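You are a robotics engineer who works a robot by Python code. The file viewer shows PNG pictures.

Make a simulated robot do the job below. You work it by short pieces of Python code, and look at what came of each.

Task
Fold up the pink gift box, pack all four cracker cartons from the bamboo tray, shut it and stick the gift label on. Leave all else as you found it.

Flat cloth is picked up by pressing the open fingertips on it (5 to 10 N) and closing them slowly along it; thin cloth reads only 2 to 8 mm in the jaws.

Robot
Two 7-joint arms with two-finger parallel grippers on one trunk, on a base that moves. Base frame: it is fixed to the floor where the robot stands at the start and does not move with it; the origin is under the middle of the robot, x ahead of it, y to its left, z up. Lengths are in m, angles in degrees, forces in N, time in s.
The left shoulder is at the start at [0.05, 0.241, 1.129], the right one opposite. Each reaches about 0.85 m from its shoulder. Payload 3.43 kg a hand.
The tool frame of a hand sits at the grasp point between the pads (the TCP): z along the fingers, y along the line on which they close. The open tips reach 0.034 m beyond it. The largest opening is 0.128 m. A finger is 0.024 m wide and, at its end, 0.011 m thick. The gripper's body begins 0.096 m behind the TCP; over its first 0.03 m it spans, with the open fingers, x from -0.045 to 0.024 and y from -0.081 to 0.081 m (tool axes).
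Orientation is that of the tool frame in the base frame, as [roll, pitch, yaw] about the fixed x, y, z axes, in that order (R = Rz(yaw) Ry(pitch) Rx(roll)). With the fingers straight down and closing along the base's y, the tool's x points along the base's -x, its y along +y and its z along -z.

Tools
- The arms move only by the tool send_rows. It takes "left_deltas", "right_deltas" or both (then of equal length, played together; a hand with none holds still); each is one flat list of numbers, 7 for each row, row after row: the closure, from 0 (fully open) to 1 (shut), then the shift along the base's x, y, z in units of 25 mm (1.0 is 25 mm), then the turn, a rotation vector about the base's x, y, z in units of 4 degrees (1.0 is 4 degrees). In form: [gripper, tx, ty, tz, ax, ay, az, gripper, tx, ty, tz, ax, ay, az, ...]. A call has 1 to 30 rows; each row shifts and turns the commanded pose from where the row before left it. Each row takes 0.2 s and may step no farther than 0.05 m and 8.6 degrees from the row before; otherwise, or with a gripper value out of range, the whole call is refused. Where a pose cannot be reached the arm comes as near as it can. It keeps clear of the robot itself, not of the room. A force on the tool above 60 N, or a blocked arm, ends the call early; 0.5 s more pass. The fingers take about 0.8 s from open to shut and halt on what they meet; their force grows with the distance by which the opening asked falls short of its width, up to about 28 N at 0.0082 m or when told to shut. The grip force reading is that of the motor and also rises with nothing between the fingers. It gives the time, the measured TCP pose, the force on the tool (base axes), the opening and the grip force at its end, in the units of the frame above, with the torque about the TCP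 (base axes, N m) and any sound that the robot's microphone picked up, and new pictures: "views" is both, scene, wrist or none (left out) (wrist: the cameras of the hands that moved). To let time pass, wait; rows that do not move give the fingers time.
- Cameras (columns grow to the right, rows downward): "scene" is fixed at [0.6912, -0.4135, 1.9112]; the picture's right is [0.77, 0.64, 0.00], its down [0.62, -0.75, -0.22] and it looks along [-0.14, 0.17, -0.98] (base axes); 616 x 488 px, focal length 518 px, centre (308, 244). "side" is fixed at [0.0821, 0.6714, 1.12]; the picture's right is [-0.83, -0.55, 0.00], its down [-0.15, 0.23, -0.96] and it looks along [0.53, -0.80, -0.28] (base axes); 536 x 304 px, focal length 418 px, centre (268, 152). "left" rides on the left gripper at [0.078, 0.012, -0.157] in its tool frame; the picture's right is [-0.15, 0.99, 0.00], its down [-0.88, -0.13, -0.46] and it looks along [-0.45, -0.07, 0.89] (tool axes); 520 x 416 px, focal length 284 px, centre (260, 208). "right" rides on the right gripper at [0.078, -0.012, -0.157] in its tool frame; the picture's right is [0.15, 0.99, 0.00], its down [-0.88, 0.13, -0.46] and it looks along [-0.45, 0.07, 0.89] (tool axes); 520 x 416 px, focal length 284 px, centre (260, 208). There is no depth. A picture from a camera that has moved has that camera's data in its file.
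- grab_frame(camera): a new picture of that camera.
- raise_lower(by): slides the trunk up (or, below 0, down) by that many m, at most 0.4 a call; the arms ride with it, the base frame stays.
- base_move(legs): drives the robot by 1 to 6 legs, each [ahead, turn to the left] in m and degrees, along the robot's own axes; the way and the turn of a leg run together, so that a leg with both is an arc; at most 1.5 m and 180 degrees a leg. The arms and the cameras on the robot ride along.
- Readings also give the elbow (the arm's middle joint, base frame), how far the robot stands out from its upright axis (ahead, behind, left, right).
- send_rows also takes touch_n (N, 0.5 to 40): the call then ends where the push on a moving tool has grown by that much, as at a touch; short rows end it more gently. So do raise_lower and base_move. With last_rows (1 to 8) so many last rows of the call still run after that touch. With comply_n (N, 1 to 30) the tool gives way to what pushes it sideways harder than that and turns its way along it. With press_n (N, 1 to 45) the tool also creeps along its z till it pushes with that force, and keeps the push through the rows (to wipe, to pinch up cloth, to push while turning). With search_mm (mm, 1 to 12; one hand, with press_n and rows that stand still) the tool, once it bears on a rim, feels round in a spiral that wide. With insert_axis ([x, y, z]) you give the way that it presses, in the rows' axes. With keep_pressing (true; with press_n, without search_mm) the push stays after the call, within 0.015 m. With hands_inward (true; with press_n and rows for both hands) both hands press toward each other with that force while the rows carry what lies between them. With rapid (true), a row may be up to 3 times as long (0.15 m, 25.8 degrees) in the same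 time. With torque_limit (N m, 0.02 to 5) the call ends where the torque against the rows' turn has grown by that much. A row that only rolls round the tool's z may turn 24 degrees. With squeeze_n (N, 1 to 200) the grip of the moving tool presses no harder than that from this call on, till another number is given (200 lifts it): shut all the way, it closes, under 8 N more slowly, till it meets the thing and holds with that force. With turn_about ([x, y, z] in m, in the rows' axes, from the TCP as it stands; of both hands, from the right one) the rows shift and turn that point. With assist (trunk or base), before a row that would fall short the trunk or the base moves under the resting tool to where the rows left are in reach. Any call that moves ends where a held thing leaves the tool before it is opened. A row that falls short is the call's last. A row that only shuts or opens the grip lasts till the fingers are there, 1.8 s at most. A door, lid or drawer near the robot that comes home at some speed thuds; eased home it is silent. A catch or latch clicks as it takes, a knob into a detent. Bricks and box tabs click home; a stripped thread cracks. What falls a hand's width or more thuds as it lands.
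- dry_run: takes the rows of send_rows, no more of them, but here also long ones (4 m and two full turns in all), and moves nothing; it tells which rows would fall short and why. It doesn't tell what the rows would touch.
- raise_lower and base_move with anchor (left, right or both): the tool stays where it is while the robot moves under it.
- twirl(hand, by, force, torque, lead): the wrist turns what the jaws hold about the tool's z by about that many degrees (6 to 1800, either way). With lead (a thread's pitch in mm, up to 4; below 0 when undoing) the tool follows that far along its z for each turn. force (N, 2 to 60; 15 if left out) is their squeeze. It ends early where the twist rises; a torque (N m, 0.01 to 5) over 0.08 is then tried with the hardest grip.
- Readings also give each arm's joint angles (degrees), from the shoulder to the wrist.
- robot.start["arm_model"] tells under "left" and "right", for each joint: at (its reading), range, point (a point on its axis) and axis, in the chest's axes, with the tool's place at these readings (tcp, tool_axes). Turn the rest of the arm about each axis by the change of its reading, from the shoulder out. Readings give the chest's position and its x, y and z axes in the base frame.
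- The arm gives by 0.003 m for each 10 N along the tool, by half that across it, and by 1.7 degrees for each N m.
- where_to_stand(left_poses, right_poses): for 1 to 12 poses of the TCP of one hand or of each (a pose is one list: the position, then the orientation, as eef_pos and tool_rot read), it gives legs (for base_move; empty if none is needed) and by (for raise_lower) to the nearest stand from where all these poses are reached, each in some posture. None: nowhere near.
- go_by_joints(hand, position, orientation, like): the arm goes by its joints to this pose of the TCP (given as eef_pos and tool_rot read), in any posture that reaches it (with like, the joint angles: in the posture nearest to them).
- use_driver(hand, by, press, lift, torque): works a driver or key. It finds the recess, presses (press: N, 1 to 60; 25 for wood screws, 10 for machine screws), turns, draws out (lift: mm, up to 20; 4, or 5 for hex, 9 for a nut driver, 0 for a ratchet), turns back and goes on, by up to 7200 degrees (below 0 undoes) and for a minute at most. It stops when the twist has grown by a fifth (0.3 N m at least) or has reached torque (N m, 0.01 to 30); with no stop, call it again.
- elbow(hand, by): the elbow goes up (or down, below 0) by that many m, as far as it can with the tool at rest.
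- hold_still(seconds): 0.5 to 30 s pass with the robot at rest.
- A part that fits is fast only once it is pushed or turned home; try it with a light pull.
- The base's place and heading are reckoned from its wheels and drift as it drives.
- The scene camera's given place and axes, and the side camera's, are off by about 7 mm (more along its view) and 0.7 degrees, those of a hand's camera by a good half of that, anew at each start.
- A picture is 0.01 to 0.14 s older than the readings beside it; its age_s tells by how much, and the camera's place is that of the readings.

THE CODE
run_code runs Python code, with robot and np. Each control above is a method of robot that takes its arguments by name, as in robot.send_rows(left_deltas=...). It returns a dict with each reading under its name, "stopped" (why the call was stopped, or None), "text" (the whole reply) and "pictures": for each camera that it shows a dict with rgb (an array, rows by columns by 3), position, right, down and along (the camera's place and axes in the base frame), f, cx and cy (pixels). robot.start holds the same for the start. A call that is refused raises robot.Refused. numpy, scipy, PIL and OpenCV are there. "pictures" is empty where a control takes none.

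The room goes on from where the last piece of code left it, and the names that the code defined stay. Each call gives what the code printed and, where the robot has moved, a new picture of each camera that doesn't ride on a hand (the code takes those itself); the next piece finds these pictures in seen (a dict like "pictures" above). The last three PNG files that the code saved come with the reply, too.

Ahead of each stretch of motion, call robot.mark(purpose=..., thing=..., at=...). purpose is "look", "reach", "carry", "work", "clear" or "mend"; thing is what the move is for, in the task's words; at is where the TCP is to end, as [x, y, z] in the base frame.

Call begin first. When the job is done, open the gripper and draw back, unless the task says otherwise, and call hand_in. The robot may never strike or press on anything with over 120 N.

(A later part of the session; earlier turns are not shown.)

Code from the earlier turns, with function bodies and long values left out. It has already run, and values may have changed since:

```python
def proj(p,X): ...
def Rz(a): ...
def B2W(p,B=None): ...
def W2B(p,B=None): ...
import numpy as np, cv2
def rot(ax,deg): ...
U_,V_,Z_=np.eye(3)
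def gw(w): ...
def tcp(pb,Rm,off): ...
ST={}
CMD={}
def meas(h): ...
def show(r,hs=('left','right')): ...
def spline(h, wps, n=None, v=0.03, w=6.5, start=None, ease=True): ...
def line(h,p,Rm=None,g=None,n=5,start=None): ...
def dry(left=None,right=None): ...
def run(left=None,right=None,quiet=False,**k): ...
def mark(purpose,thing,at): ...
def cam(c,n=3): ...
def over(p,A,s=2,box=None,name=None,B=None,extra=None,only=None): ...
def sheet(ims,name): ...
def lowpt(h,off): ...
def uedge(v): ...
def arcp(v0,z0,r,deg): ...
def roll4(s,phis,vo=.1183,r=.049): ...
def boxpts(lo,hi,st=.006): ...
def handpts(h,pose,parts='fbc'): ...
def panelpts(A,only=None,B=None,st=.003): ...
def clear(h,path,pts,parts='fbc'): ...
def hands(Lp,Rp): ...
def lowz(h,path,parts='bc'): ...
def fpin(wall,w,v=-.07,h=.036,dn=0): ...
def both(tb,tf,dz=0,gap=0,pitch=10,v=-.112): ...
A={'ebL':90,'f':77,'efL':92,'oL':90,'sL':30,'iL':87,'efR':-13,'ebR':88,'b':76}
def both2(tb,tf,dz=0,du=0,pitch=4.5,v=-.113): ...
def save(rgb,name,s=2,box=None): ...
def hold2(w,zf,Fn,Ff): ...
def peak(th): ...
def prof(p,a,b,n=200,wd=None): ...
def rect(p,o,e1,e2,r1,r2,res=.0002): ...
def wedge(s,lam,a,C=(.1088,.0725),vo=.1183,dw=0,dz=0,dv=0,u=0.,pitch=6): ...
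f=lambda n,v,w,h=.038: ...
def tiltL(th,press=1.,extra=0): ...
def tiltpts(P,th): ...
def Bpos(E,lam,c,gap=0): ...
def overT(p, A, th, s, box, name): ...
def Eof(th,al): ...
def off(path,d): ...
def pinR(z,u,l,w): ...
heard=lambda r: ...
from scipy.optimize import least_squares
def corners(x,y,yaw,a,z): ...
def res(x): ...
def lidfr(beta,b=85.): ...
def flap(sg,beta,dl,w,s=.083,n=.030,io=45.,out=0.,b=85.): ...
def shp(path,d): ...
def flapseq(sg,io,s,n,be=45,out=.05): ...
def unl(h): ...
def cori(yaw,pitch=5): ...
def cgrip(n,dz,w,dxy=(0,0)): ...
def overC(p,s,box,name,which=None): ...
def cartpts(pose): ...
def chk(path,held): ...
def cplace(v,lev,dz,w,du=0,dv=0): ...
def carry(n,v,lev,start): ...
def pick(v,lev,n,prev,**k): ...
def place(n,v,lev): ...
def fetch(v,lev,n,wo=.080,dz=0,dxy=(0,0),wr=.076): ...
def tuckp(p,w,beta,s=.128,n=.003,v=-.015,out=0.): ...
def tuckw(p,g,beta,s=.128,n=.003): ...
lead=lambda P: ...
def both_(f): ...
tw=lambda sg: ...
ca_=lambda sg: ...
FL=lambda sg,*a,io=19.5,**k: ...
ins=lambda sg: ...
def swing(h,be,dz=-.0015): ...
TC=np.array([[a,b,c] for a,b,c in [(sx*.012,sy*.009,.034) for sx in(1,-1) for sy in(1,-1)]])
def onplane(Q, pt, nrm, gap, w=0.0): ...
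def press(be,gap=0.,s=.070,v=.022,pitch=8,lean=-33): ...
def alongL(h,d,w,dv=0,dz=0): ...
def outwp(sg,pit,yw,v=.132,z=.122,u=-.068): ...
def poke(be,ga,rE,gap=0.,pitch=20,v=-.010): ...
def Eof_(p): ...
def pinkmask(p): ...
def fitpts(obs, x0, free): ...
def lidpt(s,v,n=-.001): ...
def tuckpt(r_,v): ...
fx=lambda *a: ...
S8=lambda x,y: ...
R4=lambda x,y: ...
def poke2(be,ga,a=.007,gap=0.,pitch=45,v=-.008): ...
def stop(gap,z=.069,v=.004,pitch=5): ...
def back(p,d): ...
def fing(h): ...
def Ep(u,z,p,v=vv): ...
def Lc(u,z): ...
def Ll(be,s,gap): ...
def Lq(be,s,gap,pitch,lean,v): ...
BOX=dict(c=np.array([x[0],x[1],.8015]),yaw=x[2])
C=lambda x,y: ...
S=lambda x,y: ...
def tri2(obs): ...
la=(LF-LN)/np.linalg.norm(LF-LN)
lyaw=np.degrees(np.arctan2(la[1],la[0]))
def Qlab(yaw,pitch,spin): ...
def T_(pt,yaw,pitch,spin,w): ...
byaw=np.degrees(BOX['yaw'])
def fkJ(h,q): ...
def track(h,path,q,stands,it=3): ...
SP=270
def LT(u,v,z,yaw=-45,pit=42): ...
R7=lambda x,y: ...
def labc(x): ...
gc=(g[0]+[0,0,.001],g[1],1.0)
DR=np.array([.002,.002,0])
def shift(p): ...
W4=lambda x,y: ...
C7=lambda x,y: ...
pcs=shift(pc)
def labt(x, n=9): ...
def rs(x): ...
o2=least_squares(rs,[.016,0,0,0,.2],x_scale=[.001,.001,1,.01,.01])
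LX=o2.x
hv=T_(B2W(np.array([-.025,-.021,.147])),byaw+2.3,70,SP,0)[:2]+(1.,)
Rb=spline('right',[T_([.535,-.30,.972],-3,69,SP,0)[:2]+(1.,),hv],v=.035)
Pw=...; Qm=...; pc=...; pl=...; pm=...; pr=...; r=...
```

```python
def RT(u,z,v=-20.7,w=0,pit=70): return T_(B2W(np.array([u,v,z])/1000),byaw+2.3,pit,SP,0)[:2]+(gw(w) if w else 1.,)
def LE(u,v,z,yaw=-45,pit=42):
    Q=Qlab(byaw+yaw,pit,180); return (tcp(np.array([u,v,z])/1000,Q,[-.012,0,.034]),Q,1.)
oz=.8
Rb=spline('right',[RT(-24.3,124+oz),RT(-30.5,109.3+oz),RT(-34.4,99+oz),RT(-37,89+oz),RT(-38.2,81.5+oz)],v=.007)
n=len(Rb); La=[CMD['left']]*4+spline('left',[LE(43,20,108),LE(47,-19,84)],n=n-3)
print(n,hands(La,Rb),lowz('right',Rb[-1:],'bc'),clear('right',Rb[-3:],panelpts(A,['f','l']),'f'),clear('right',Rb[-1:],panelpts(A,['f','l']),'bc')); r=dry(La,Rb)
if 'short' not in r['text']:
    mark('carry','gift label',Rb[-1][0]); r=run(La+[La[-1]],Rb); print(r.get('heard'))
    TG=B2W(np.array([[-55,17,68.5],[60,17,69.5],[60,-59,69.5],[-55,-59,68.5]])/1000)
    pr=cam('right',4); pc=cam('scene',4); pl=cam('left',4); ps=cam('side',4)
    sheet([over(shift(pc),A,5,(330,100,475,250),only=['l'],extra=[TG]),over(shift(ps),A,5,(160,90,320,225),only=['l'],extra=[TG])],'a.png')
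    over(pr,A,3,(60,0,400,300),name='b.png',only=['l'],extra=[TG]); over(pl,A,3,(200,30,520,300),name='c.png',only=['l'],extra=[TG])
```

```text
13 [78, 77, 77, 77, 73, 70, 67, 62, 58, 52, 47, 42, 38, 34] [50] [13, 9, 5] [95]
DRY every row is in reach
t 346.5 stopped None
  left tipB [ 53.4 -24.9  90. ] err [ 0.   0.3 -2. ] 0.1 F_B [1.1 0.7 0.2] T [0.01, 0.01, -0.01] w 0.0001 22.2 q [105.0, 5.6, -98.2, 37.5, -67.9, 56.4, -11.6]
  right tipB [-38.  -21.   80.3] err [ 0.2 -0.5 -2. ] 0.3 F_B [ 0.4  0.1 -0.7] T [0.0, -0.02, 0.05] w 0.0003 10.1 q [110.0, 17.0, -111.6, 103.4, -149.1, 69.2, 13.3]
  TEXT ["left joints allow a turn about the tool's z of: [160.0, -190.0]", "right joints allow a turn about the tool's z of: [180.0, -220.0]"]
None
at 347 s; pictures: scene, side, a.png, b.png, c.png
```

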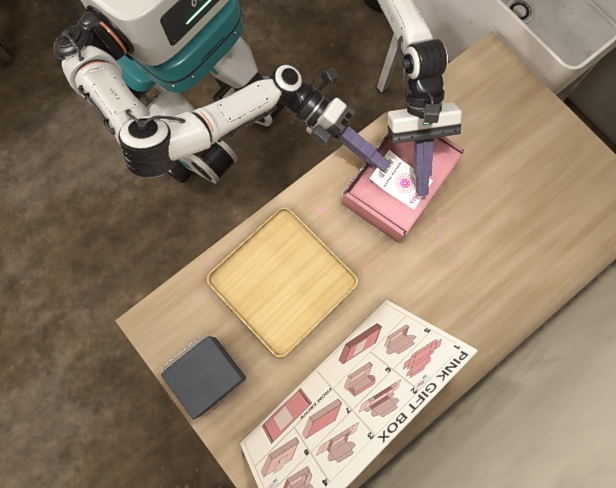

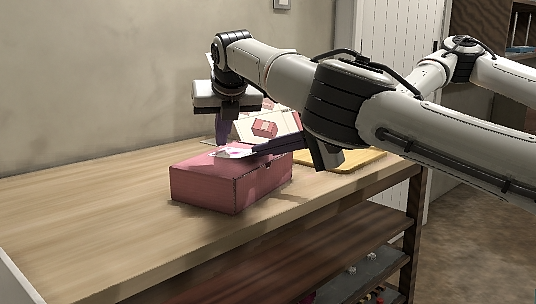

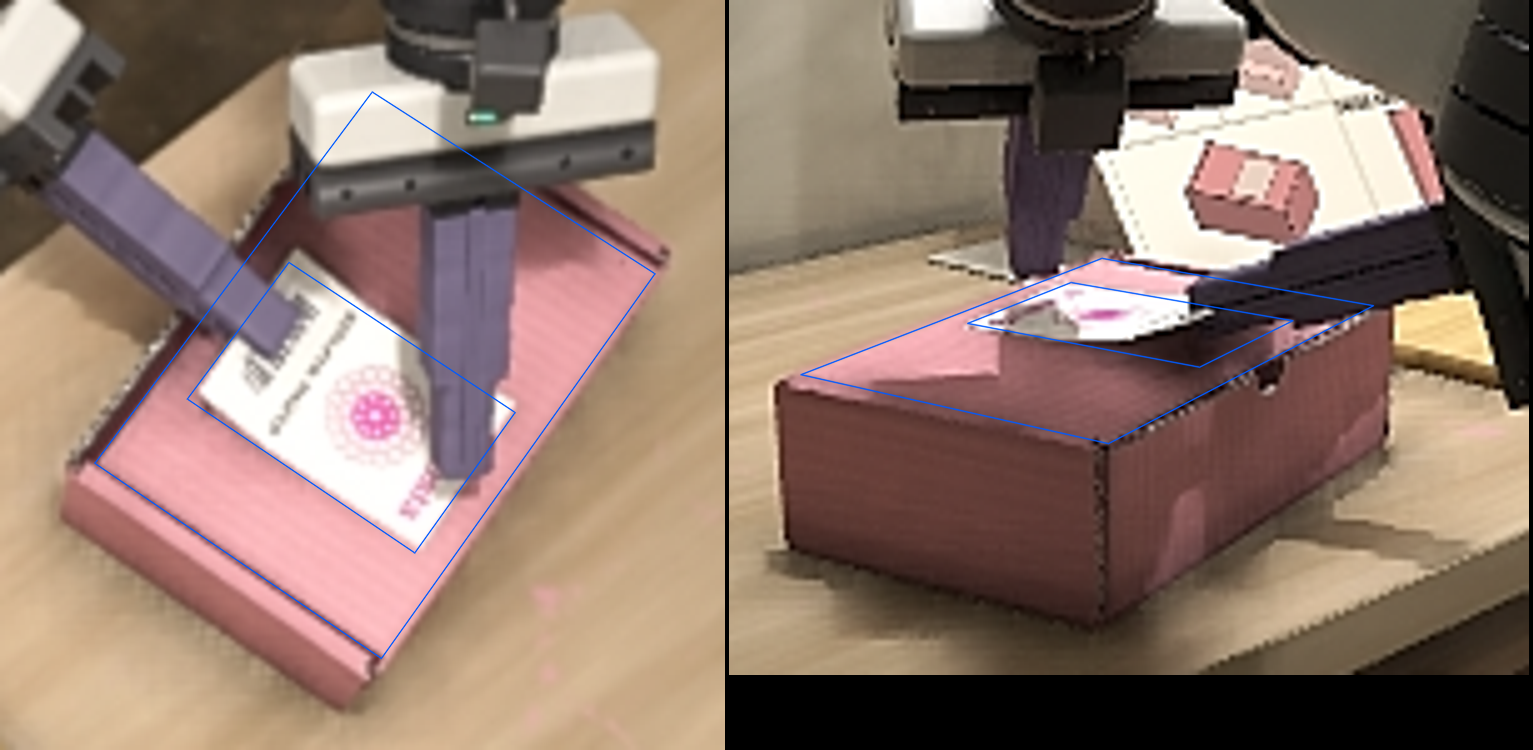

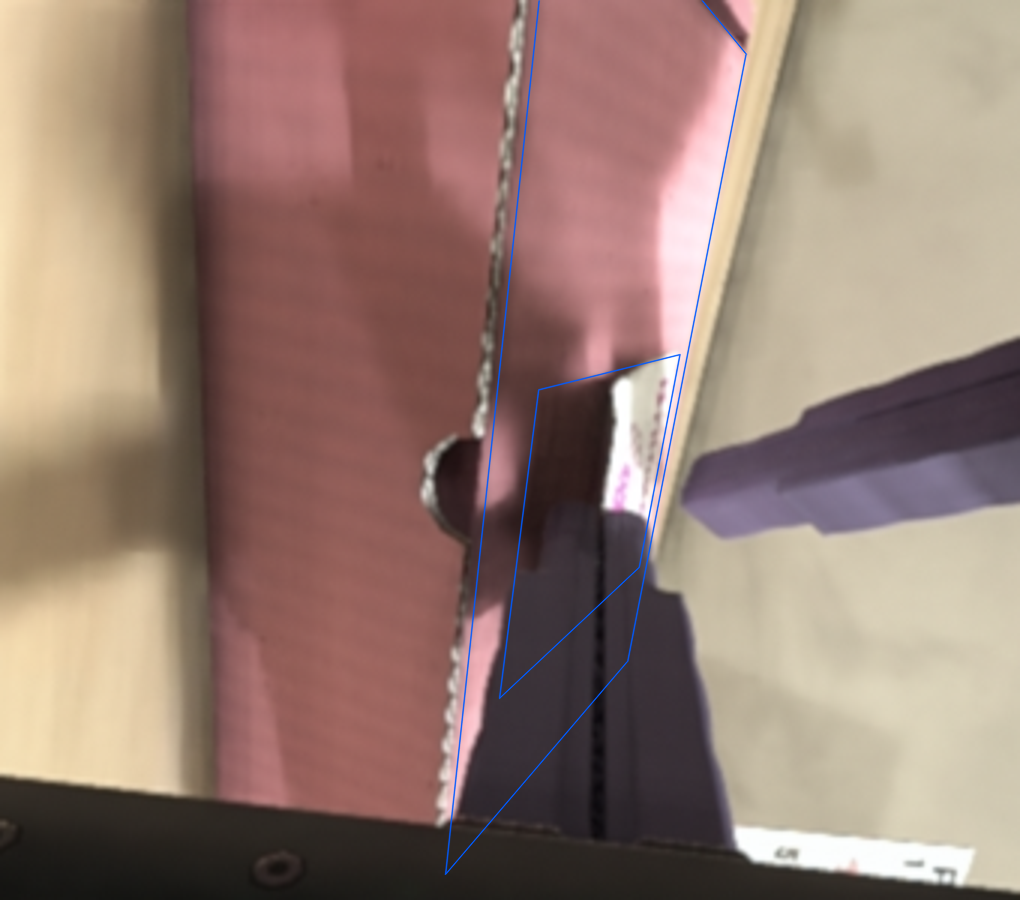

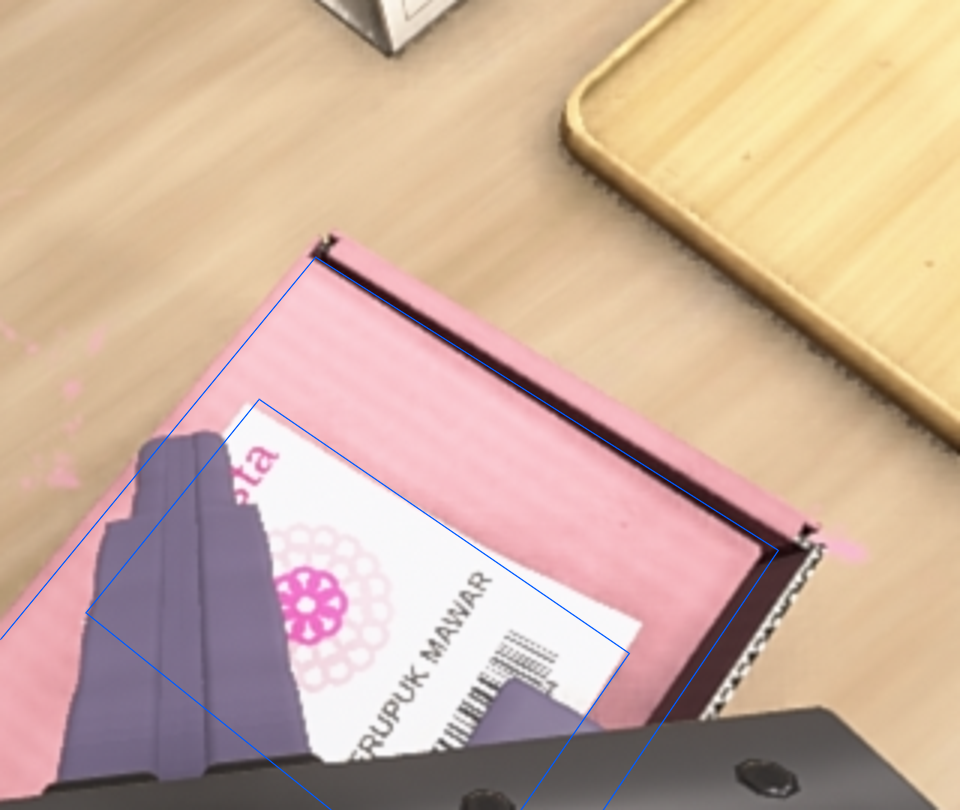

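```python
La=spline('left',[LE(47,-19,66.3)],v=.005)
mark('work','gift label',La[-1][0]); r=run(La+[La[-1]]*2); print(r.get('left_mean force'),r.get('heard'))
pR,QR,_=CMD['right']; op=(pR+QR[:,1]*.0045,QR,gw(.009))
Rb=[(pR+QR[:,1]*.001,QR,gw(.009)),(pR+QR[:,1]*.003,QR,gw(.009)),op,op]+spline('right',[back(op,.04)],start=op,v=.01)
print(clear('right',Rb,panelpts(A,['f','l']),'f'),hands([CMD['left']],Rb))
mark('clear','gift label',Rb[-1][0]); r=run(right=Rb); show(r,['left']); print(r.get('heard'))
pr=cam('right',4); pc=cam('scene',4); pl=cam('left',4); ps=cam('side',4)
sheet([over(shift(pc),None,5,(330,100,475,250),extra=[TG]),over(shift(ps),None,5,(160,90,320,225))],'a.png')
over(pr,None,3,(60,0,400,300),name='b.png',extra=[TG]); over(pl,None,3,(200,30,520,300),name='c.png',extra=[TG])
```

```text
t 348.2 stopped None
  left tipB [ 53.5 -25.8  77.5] err [ 0.2 -0.3  3. ] 0.4 F_B [-2.1  0.8  5.4] T [-0.03, 0.02, -0.02] w 0.0001 21.6 q [103.8, 6.6, -98.6, 39.7, -68.6, 54.4, -10.7]
  TEXT ["left joints allow a turn about the tool's z of: [160.0, -190.0]"]
[-2.04, 0.23, 5.85] None
[2, 3, 5, 5, 7, 9, 12, 14, 14, 16] [28, 26, 25, 25, 27, 27, 27, 27, 27, 28]
t 350.9 stopped None
  right tipB [-76.  -21.1  99.9] err [-1.9  0.7 -0.4] 0.3 F_B [-0.  -0.1 -0.4] T [0.01, 0.0, -0.03] w 0.0087 0.0 q [112.9, 19.0, -109.5, 111.4, -146.8, 74.8, 14.1]
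  TEXT ["right joints allow a turn about the tool's z of: [180.0, -220.0]"]
t 350.9 stopped None
  left tipB [ 53.5 -25.8  77.5] err [ 0.2 -0.3  3. ] 0.4 F_B [-1.8  0.2  5. ] T [-0.06, -0.03, -0.02] w 0.0001 21.5 q [103.8, 6.6, -98.6, 39.7, -68.6, 54.4, -10.8]
  TEXT ["right joints allow a turn about the tool's z of: [180.0, -220.0]"]
None
at 351 s; pictures: scene, side, a.png, b.png, c.png
```

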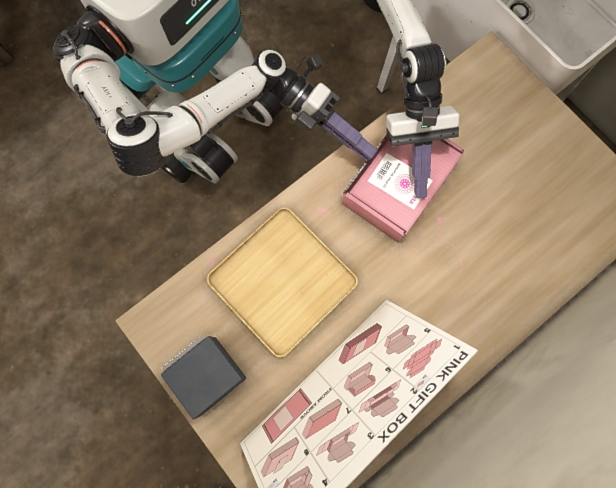

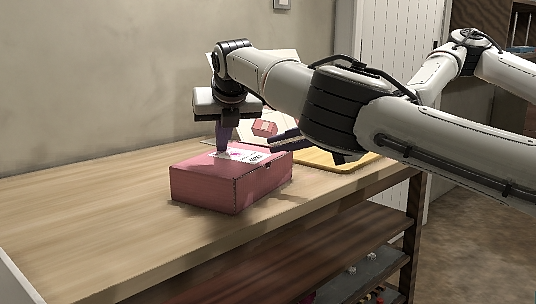

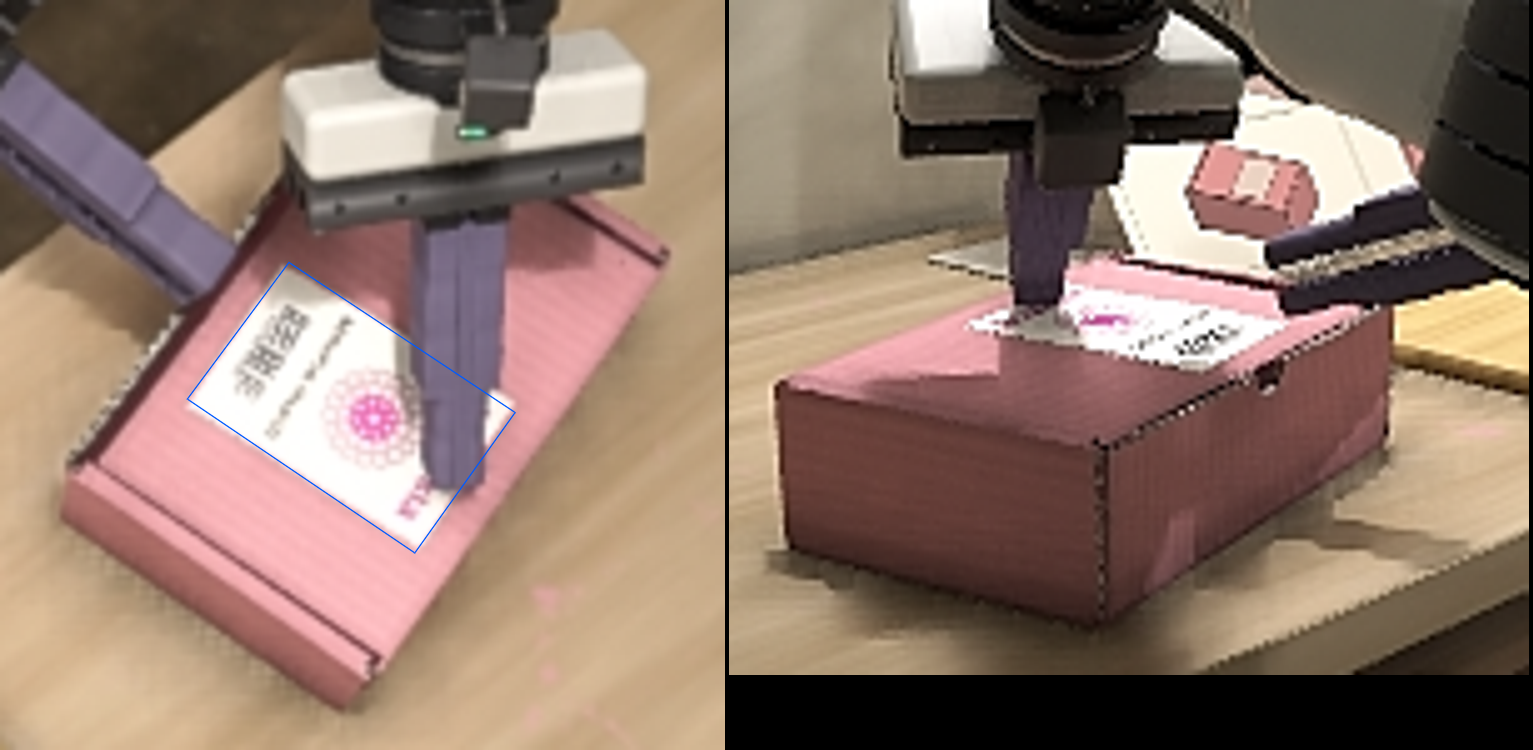

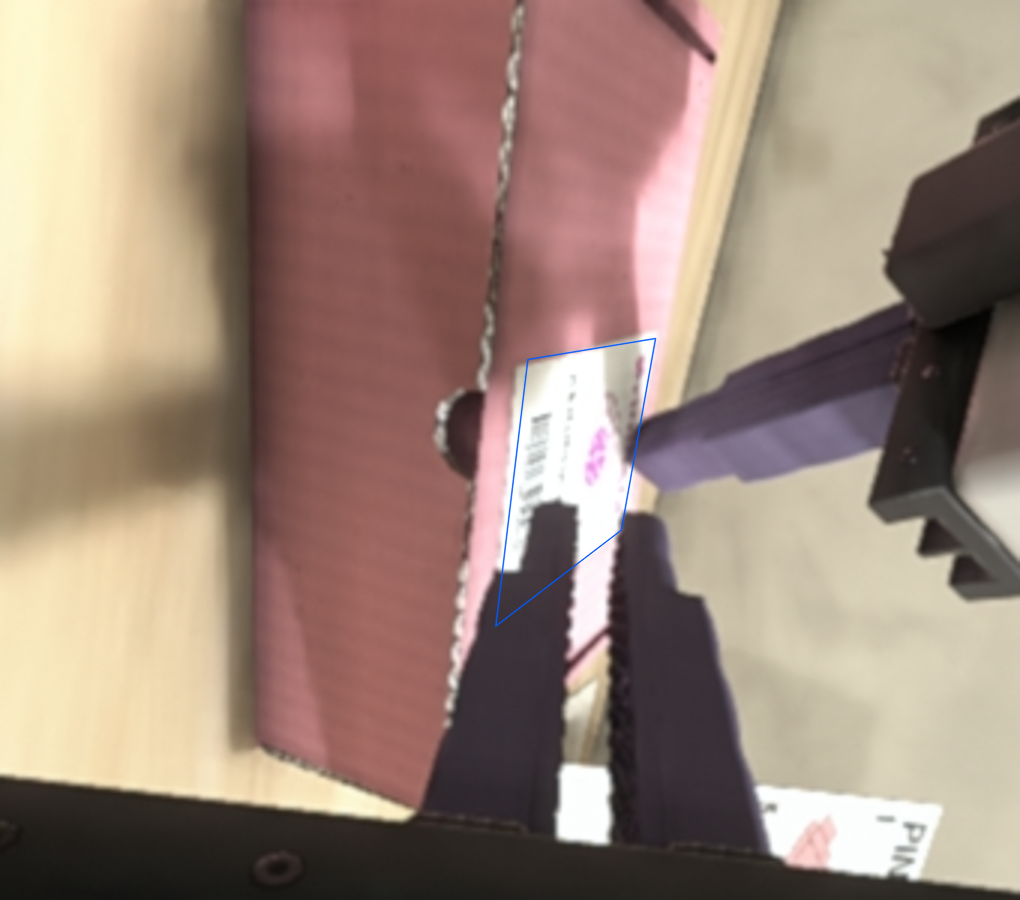

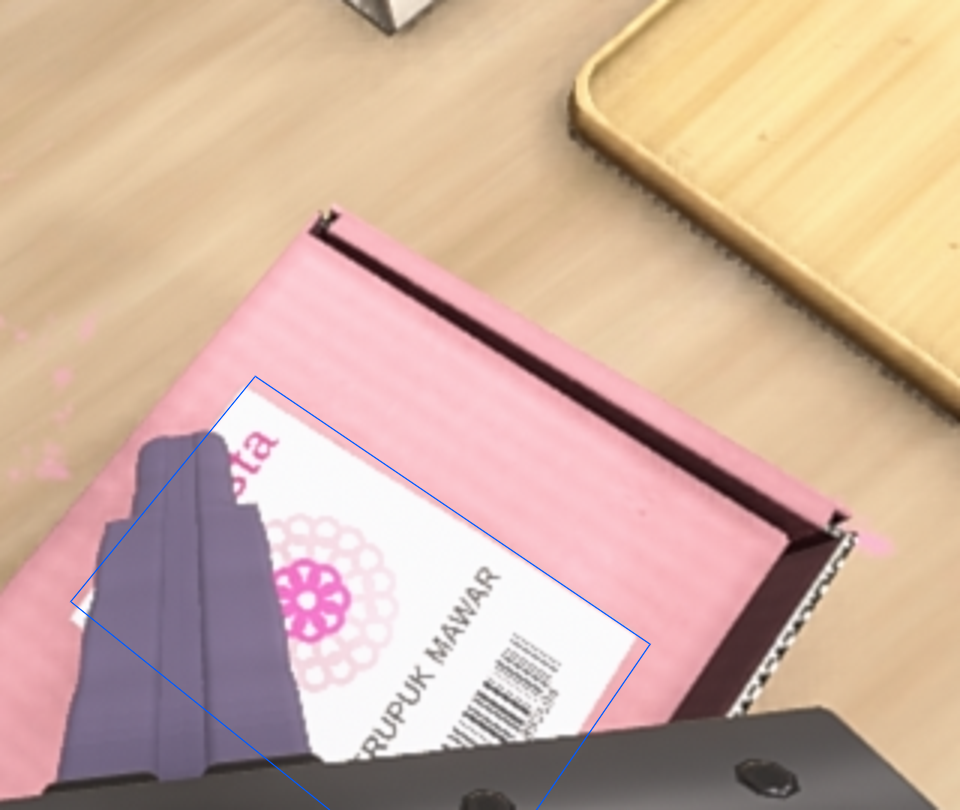

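```python
zc=lambda u:66.3-(47-u)*.03
Rb=spline('right',[T_([.47,-.09,.925],byaw,64,262,.03),T_([.43,-.24,.96],0,55,250,.07)],v=.035)
La=[CMD['left']]*3+spline('left',[LE(12,-19,zc(12),-36)],n=len(Rb)-3)
print(len(Rb),hands(La,Rb)); r=dry(La,Rb)
if 'short' not in r['text']:
    mark('work','gift label',La[-1][0]); r=run(La,Rb,squeeze_n=200); print(r.get('heard'))
    pc=cam('scene',4); pl=cam('left',4); ps=cam('side',4)
    sheet([over(shift(pc),A,5,(330,100,475,250),only=['l'],extra=[TG]),over(shift(ps),None,5,(160,90,320,225))],'a.png')
    over(pl,None,3,(200,30,520,300),name='c.png',extra=[TG])
```

```text
10 [35, 46, 67, 87, 108, 129, 151, 173, 194, 210]
DRY every row is in reach
t 353.5 stopped None
  left tipB [ 22.1 -24.4  76.7] err [2.4 0.1 3.1] 1.1 F_B [1.8 0.6 5.9] T [0.0, -0.17, 0.04] w 0.0001 22.2 q [112.2, 12.4, -109.8, 62.2, -76.6, 46.4, 18.3]
  right tipB [-183.3 -243.8  159. ] err [-0.4  1.   0.5] 0.3 F_B [-0.  -0.3  0.8] T [0.01, 0.02, 0.01] w 0.0704 0.0 q [128.5, 62.9, -99.7, 130.3, -112.0, 76.9, 0.6]
  TEXT ["left joints allow a turn about the tool's z of: [190.0, -160.0]", "right joints allow a turn about the tool's z of: [170.0, -180.0]"]
None
at 353 s; pictures: scene, side, a.png, c.png
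```

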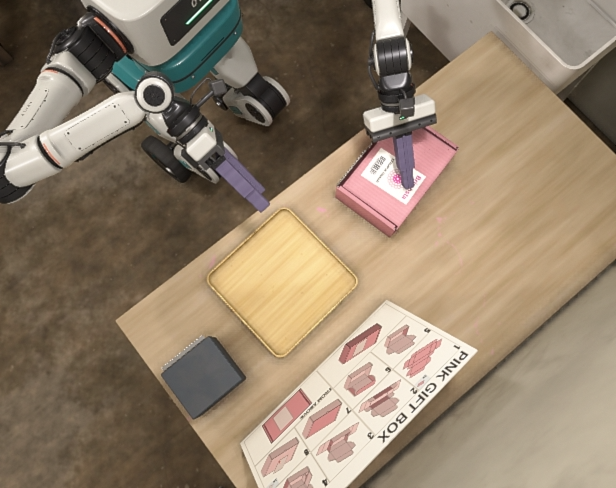

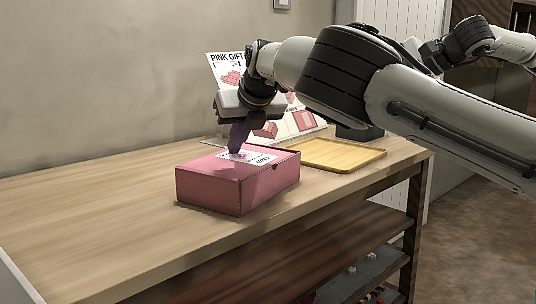

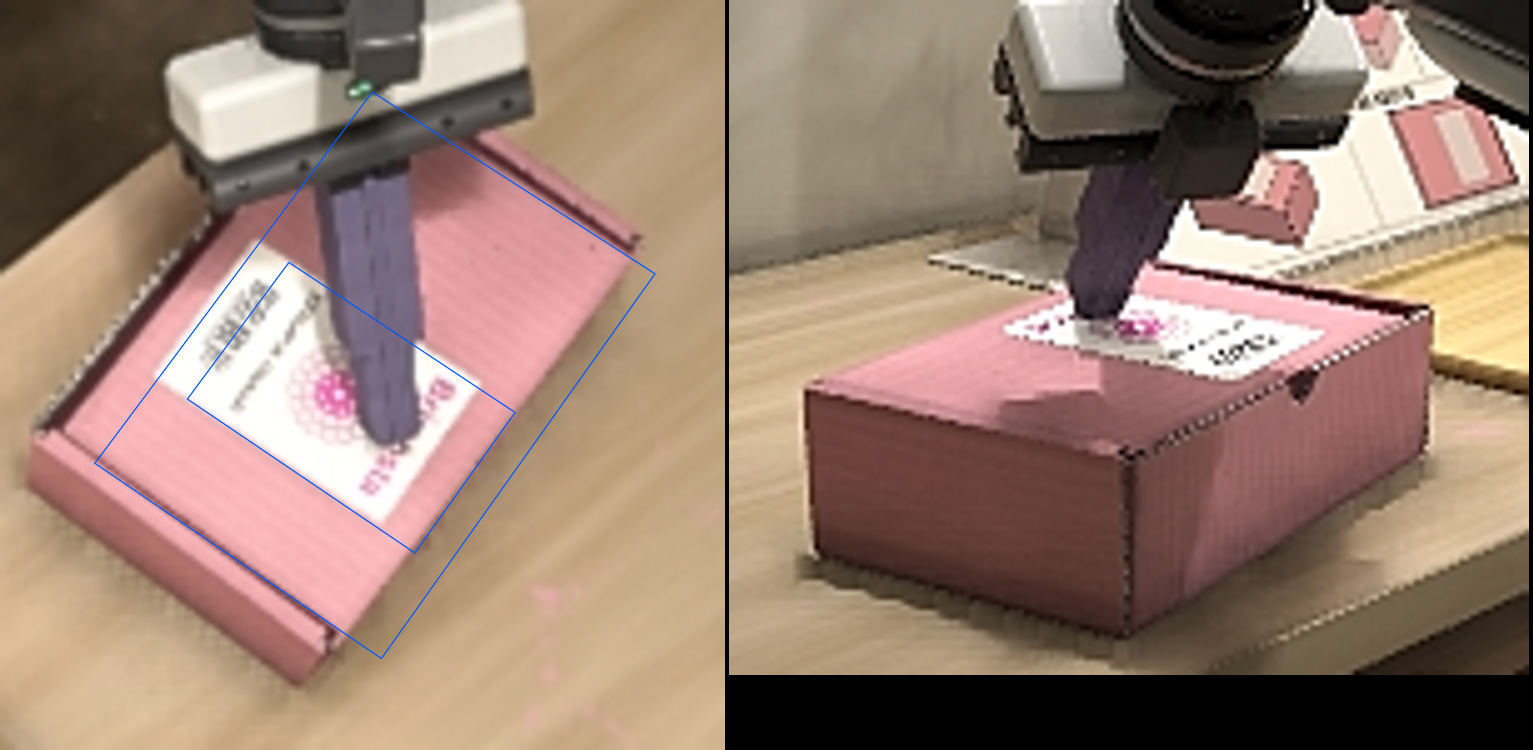

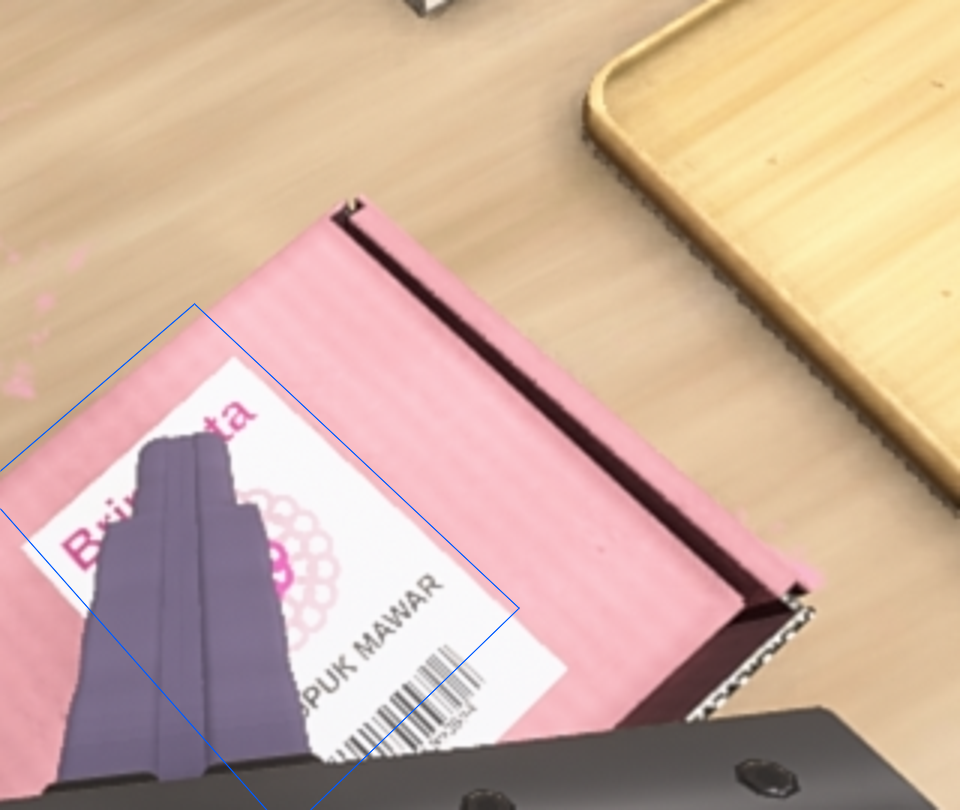

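```python
L3=lambda x,y:np.array([200+x/3,30+y/3]); C5=lambda x,y:np.array([330+x/5,100+y/5]); S5=lambda x,y:np.array([160+(x-729)/5,90+y/5])
pcs=shift(pc); pss=shift(ps)
obs=[(pl,fx(72,-116,69),L3(362,199),1),(pl,fx(-72,-116,69),L3(803,583),1),(pcs,fx(76,-116,0),C5(300,686),1),(pcs,fx(-76,-116,0),C5(28,487),1),(pcs,fx(76,116,69),C5(641,238),1),
     (pss,fx(-76,116,0),S5(1127,638),1),(pss,fx(76,116,0),S5(814,556),1),(pss,fx(76,116,69),S5(804,385),1)]
x=fitpts(obs,[BOX['c'][0]-.018,BOX['c'][1],BOX['yaw'],91,87],[0,1,2]); print(x,np.degrees(x[2]))
BOX=dict(c=np.array([x[0],x[1],.8015]),yaw=x[2]); byaw=np.degrees(x[2])
for nm,a,b in[('lid FR',L3(742,600),C5(63,432)),('lid BR',L3(331,216),C5(336,650)),('wall FR',L3(808,610),C5(36,430)),('spine FR',L3(803,583),C5(40,440)),('lab FR',L3(235,356),C5(383,524)),('lab NR',L3(568,668),C5(152,378)),('lab FL',L3(21,547),C5(480,380))]:
    X,e=tri2([(pl,a),(pcs,b)]); print(nm,(W2B(X)*1000).round(1),e)
print(lowpt('left',[-.012,0,.034]))
over(pl,A,3,(200,30,520,300),name='a.png',only=['l','f','sR']); save(ps['rgb'],'b.png',8,(165,120,310,225))
```

```text
res [ 1.3  0.4 -0.4 -0.7  0.6  0.3 -0.1 -0.7  1.2 -0.7  0.6  1.1 -0.2 -0.1
 -0.3  0.6]
[ 0.5783  0.0191  0.0328 91.     87.    ] 1.8786496658438152
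lid FR [ -68.  -106.2   62.5] [array([0.5, 0.4]), array([0.1, 0.1])]
lid BR [  78.9 -111.    59.8] [array([0.6, 0.2]), array([0.3, 0. ])]
wall FR [ -77.7 -113.5   65.8] [array([-0.4, -0.4]), array([-0.1, -0.1])]
spine FR [ -72.9 -116.6   67.7] [array([0.2, 0.1]), array([0. , 0.1])]
lab FR [ 61.8 -58.2  68.2] [array([-0.7, -0.2]), array([-0.3,  0. ])]
lab NR [-52.8 -63.9  63.1] [array([0.3, 0.2]), array([0.1, 0.1])]
lab FL [57.4 17.6 70.3] [array([-0.4, -0. ]), array([-0.2,  0.1])]
[ 33.8053 -22.0484  68.5503]
at 353 s; pictures: a.png, b.png
```

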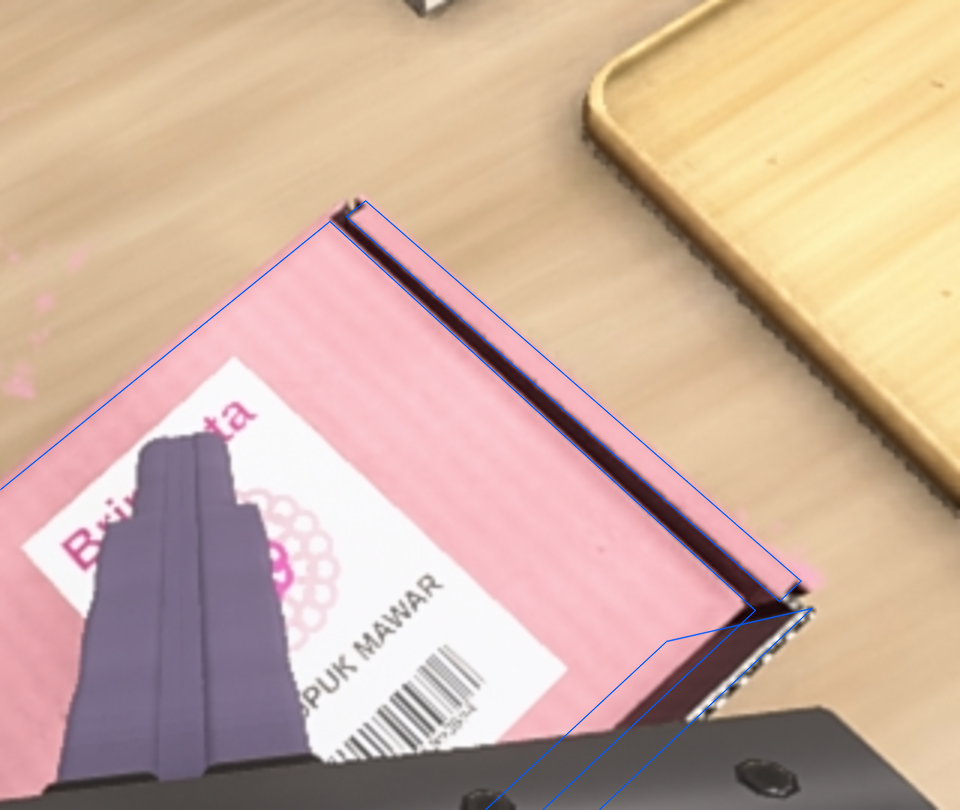

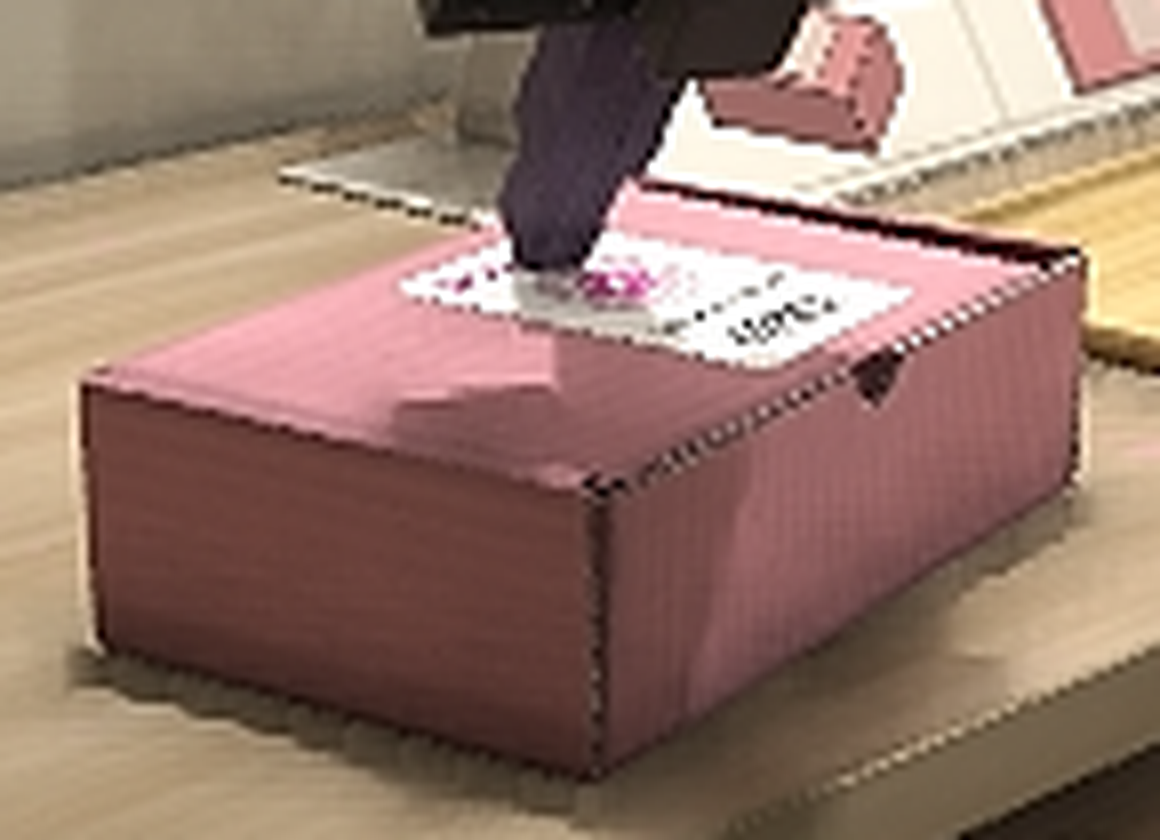

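```python
def RE(u,v,z,yaw=45,pit=52,spin=265):
    Q=Qlab(byaw+yaw,pit,spin); d=TC@Q.T[:,2]; m=d<d.min()+.0025
    return (tcp(np.array([u,v,z])/1000,Q,TC[m].mean(0)),Q,1.)
zc=lambda u:65.3-(34-u)*.044
def LW(a,b,yaw=-30,dz=0):
    t=np.radians(2.8); u=2.3+a*np.cos(t)-b*np.sin(t); v=-23+a*np.sin(t)+b*np.cos(t); return LE(u,v,zc(u)+dz,yaw)
Rb=spline('right',[RE(-25,-135,112,32,53,266),RE(18,-90,82,spin=270),RE(20,-88,63.5,spin=270)],v=.03)
W=[]; s0=CMD['left']
for wpt,n in[(LW(-52,0,-30),9),(LW(-52,-26,-30),3),(LW(52,-26,-32),11),(LW(52,26,-32),6),(LW(-52,26,-30),11)]:
    W+=line('left',*wpt,n=n,start=s0); s0=wpt
print(len(Rb),hands([CMD['left']],Rb),lowz('right',Rb,'f'),clear('right',Rb,panelpts(A,['l','f','sR','oR']),'f'),clear('right',Rb,panelpts(A,['l','f','sR','oR']),'bc')[-3:])
print(hands(W,[Rb[-1]]))
r=dry(right=Rb); r=dry(left=W)
```

```text
14 [197, 182, 165, 148, 132, 117, 105, 96, 88, 82, 61, 44, 37, 35] [121, 122, 122, 122, 121, 119, 116, 114, 111, 105, 98, 89, 78, 61] [150, 137, 123, 108, 92, 78, 66, 55, 46, 38, 29, 21, 10, 0] [82, 73, 61]
[31, 29, 29, 32, 37, 43, 46, 42, 39, 31, 22, 15, 19, 24, 23, 17, 10, 4, 7, 12, 17, 21, 24, 31, 39, 47, 55, 62, 70, 65, 61, 57, 56, 55, 56, 59, 63, 68, 67, 65]
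DRY every row is in reach
DRY every row is in reach
at 353 s; pictures: scene, side
```

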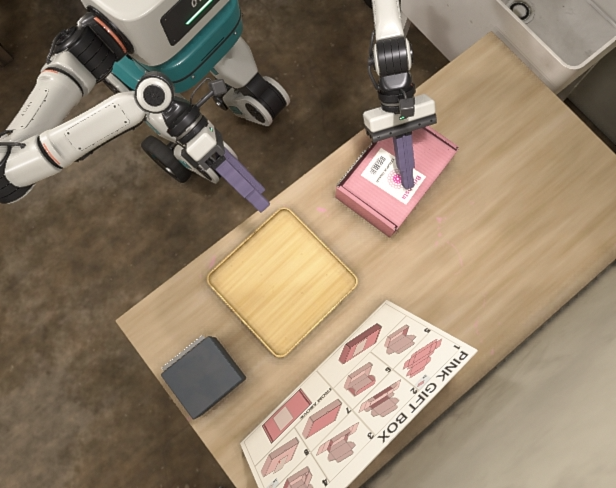

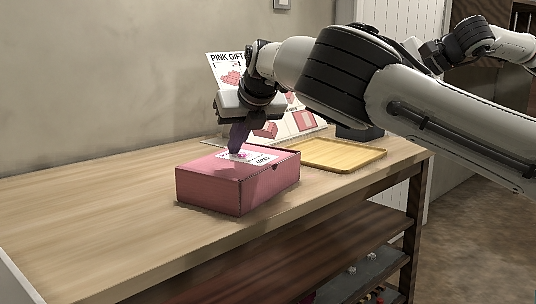

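```python
qR=ST['right_joint angles']; ch=np.array(ST['chest position'])
for u in(-20,10,35):
  for yaw,pt in[(50,52),(62,52),(62,60),(72,58)]:
    e=RE(u,-112,66,yaw,pt,270); path=spline('right',[RE(u-35,-155,108,yaw*.75,pt,266),e],n=12)
    o=track('right',path,qR,[(ch,0)]*12); hh=hands(W[::2],[e])
    print(u,yaw,pt,'clear',min(hh),int(np.argmin(hh))*2,'err',round(max(a[1] for a in o),1),'margin',round(min(a[2] for a in o)),o[-1][0].round(),'low',lowz('right',[e],'bc'))
```

```text
-20 50 52 clear 26 12 err 0.0 margin 16 [  98.   42.  -90.   82.  -72.   46. -106.] low [89]
-20 62 52 clear 26 12 err 0.0 margin 16 [  95.   38.  -84.   69.  -59.   56. -130.] low [89]
-20 62 60 clear 28 12 err 0.0 margin 15 [  90.   42.  -82.   73.  -53.   49. -136.] low [68]
-20 72 58 clear 29 12 err 0.0 margin 15 [  90.   35.  -80.   58.  -48.   64. -149.] low [73]
10 50 52 clear 27 16 err 0.0 margin 17 [  97.   37.  -88.   72.  -70.   48. -112.] low [89]
10 62 52 clear 27 16 err 0.0 margin 17 [  94.   32.  -82.   58.  -58.   60. -135.] low [89]
10 62 60 clear 30 16 err 0.0 margin 16 [  89.   36.  -80.   62.  -53.   53. -140.] low [68]
10 72 58 clear 31 16 err 0.0 margin 16 [  90.   27.  -77.   43.  -48.   70. -155.] low [73]
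35 50 52 clear 28 18 err 0.0 margin 17 [  95.   32.  -86.   63.  -68.   51. -117.] low [89]
35 62 52 clear 28 18 err 0.0 margin 17 [  94.   26.  -81.   45.  -57.   64. -140.] low [89]
35 62 60 clear 30 18 err 0.0 margin 17 [  89.   30.  -78.   51.  -53.   57. -145.] low [68]
35 72 58 clear 31 18 err 0.1 margin 9 [  92.   16.  -76.   20.  -49.   77. -163.] low [73]
at 353 s; pictures: none, as the robot has not moved
```

```python
Rb=spline('right',[RE(-40,-150,112,38,54,266),RE(-1,-113,82,52,54,270),RE(0,-112,65,52,54,270)],v=.03)
Rb=Rb[:-1]+line('right',*Rb[-1],n=2,start=Rb[-2])
print(len(Rb),min(hands([CMD['left']],Rb))); r=dry(right=Rb)
if 'short' not in r['text']:
    mark('reach','pink gift box',Rb[-1][0]); r=run(right=Rb+[Rb[-1]]*3); print(r.get('right_mean force'),r.get('heard'))
    pc=cam('scene',3); pl=cam('left',3)
    over(shift(pc),A,5,(290,100,475,270),name='a.png',only=['l','sR']); over(pl,A,2,name='b.png',only=['l','sR'])
```

```text
16 65
DRY every row is in reach
t 357.3 stopped None
  right tipB [   2.9 -107.1   77.2] err [-0.7  0.5  4.4] 1.0 F_B [-0.7 -0.6  7.1] T [0.1, -0.05, 0.0] w 0.0 21.8 q [97.6, 40.4, -90.2, 75.9, -64.5, 44.4, -115.8]
  TEXT ["right joints allow a turn about the tool's z of: [330.0, -60.0]"]
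[-1.06, -0.6, 6.6] None
at 357 s; pictures: scene, side, a.png, b.png
```

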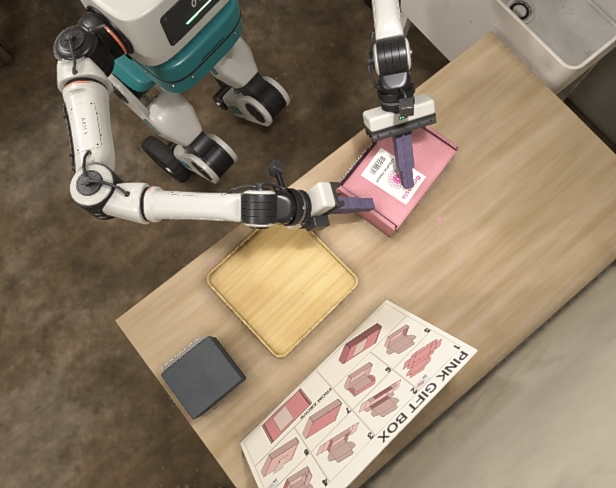

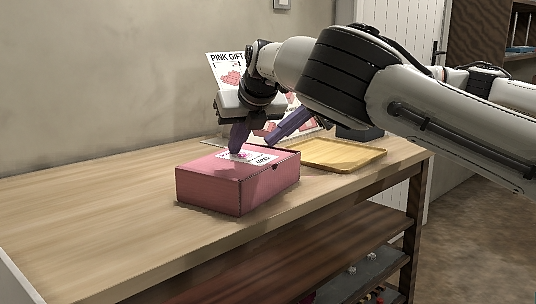

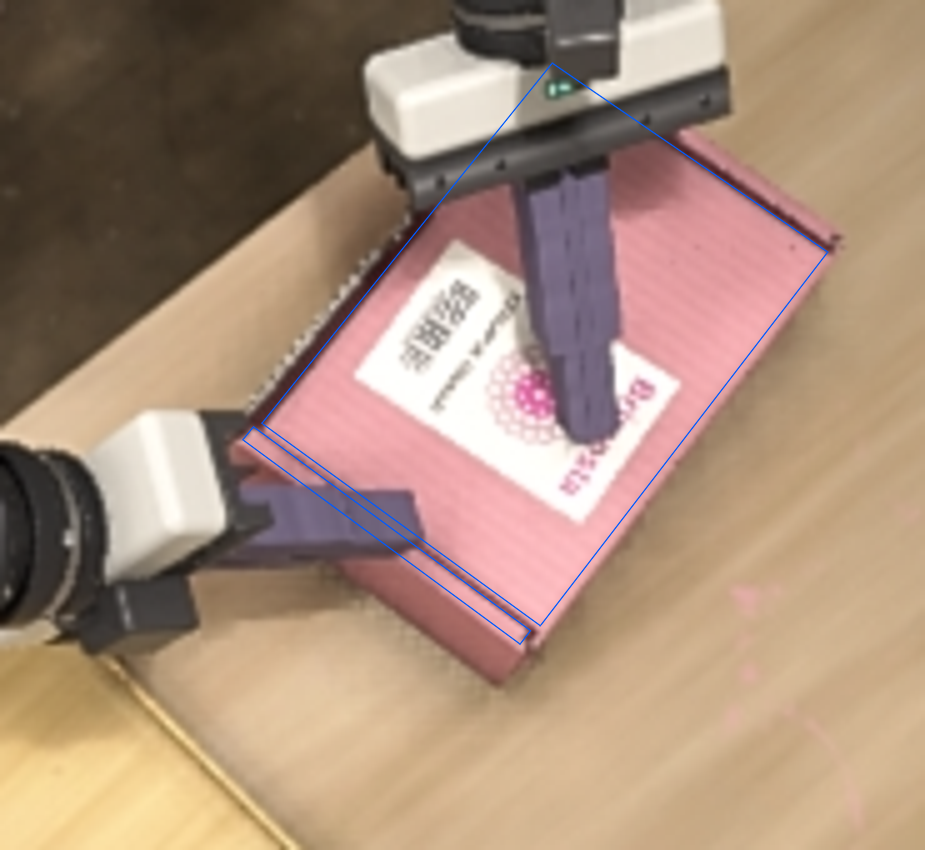

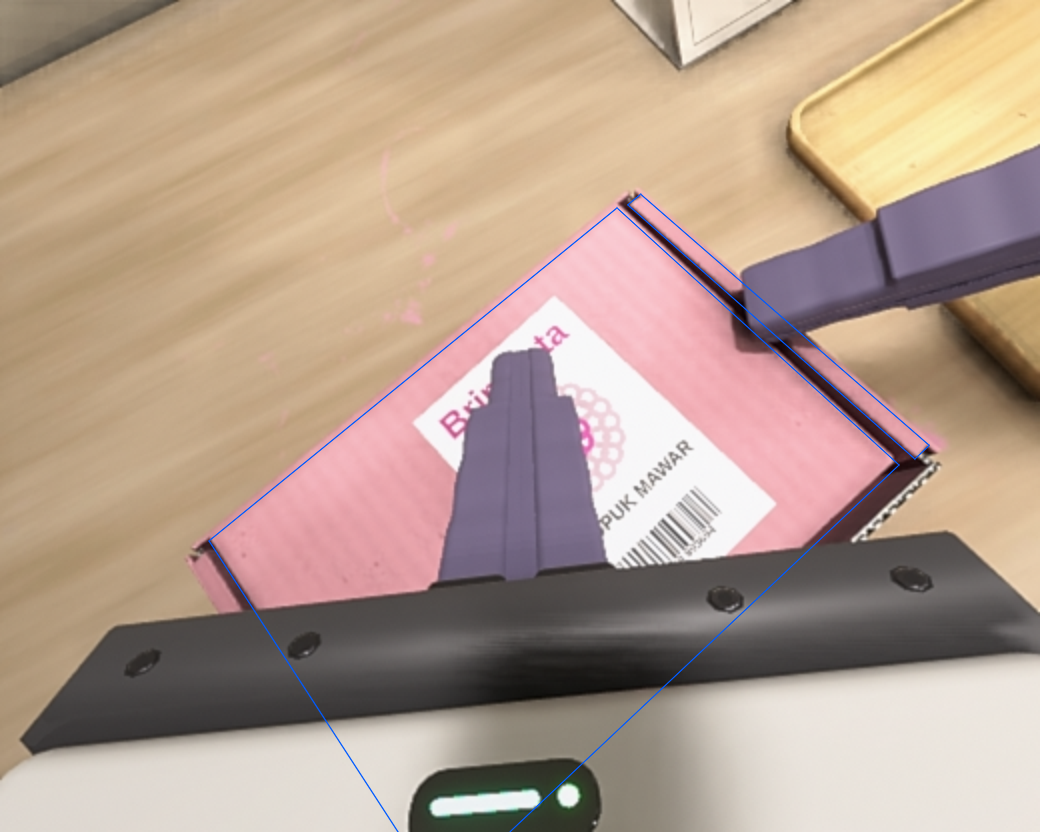

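```python
hold=RE(0,-112,62,52,54,270)
La=[CMD['left']]*2+spline('left',[LW(-53,0,-30)],n=9)
mark('work','gift label',La[-1][0]); r=run(La,[RE(0,-112,63.5,52,54,270),hold]); print(r.get('heard'))
print(lowpt('left',[-.012,0,.034]))
pc=cam('scene',3); pl=cam('left',3)
over(shift(pc),A,5,(290,100,475,270),name='a.png',only=['l','sR']); over(pl,A,2,name='b.png',only=['l','sR'])
```

```text
t 359.9 stopped None
  left tipB [-39.9 -29.6  75.1] err [2.4 0.4 5.1] 1.2 F_B [ 3.5 -1.2  8.8] T [-0.05, -0.23, 0.03] w 0.0001 21.8 q [122.6, 17.4, -116.1, 87.5, -88.6, 44.4, 47.0]
  right tipB [   3.2 -106.2   77.3] err [-0.4  1.2  7.3] 1.4 F_B [-2.9  1.  10.4] T [0.16, -0.12, 0.08] w 0.0 21.8 q [97.3, 40.5, -90.0, 76.2, -64.5, 44.0, -115.9]
  TEXT ["left joints allow a turn about the tool's z of: [210.0, -140.0]", "right joints allow a turn about the tool's z of: [330.0, -60.0]"]
None
[-47.5355 -25.198   66.9518]
at 360 s; pictures: scene, side, a.png, b.png
```

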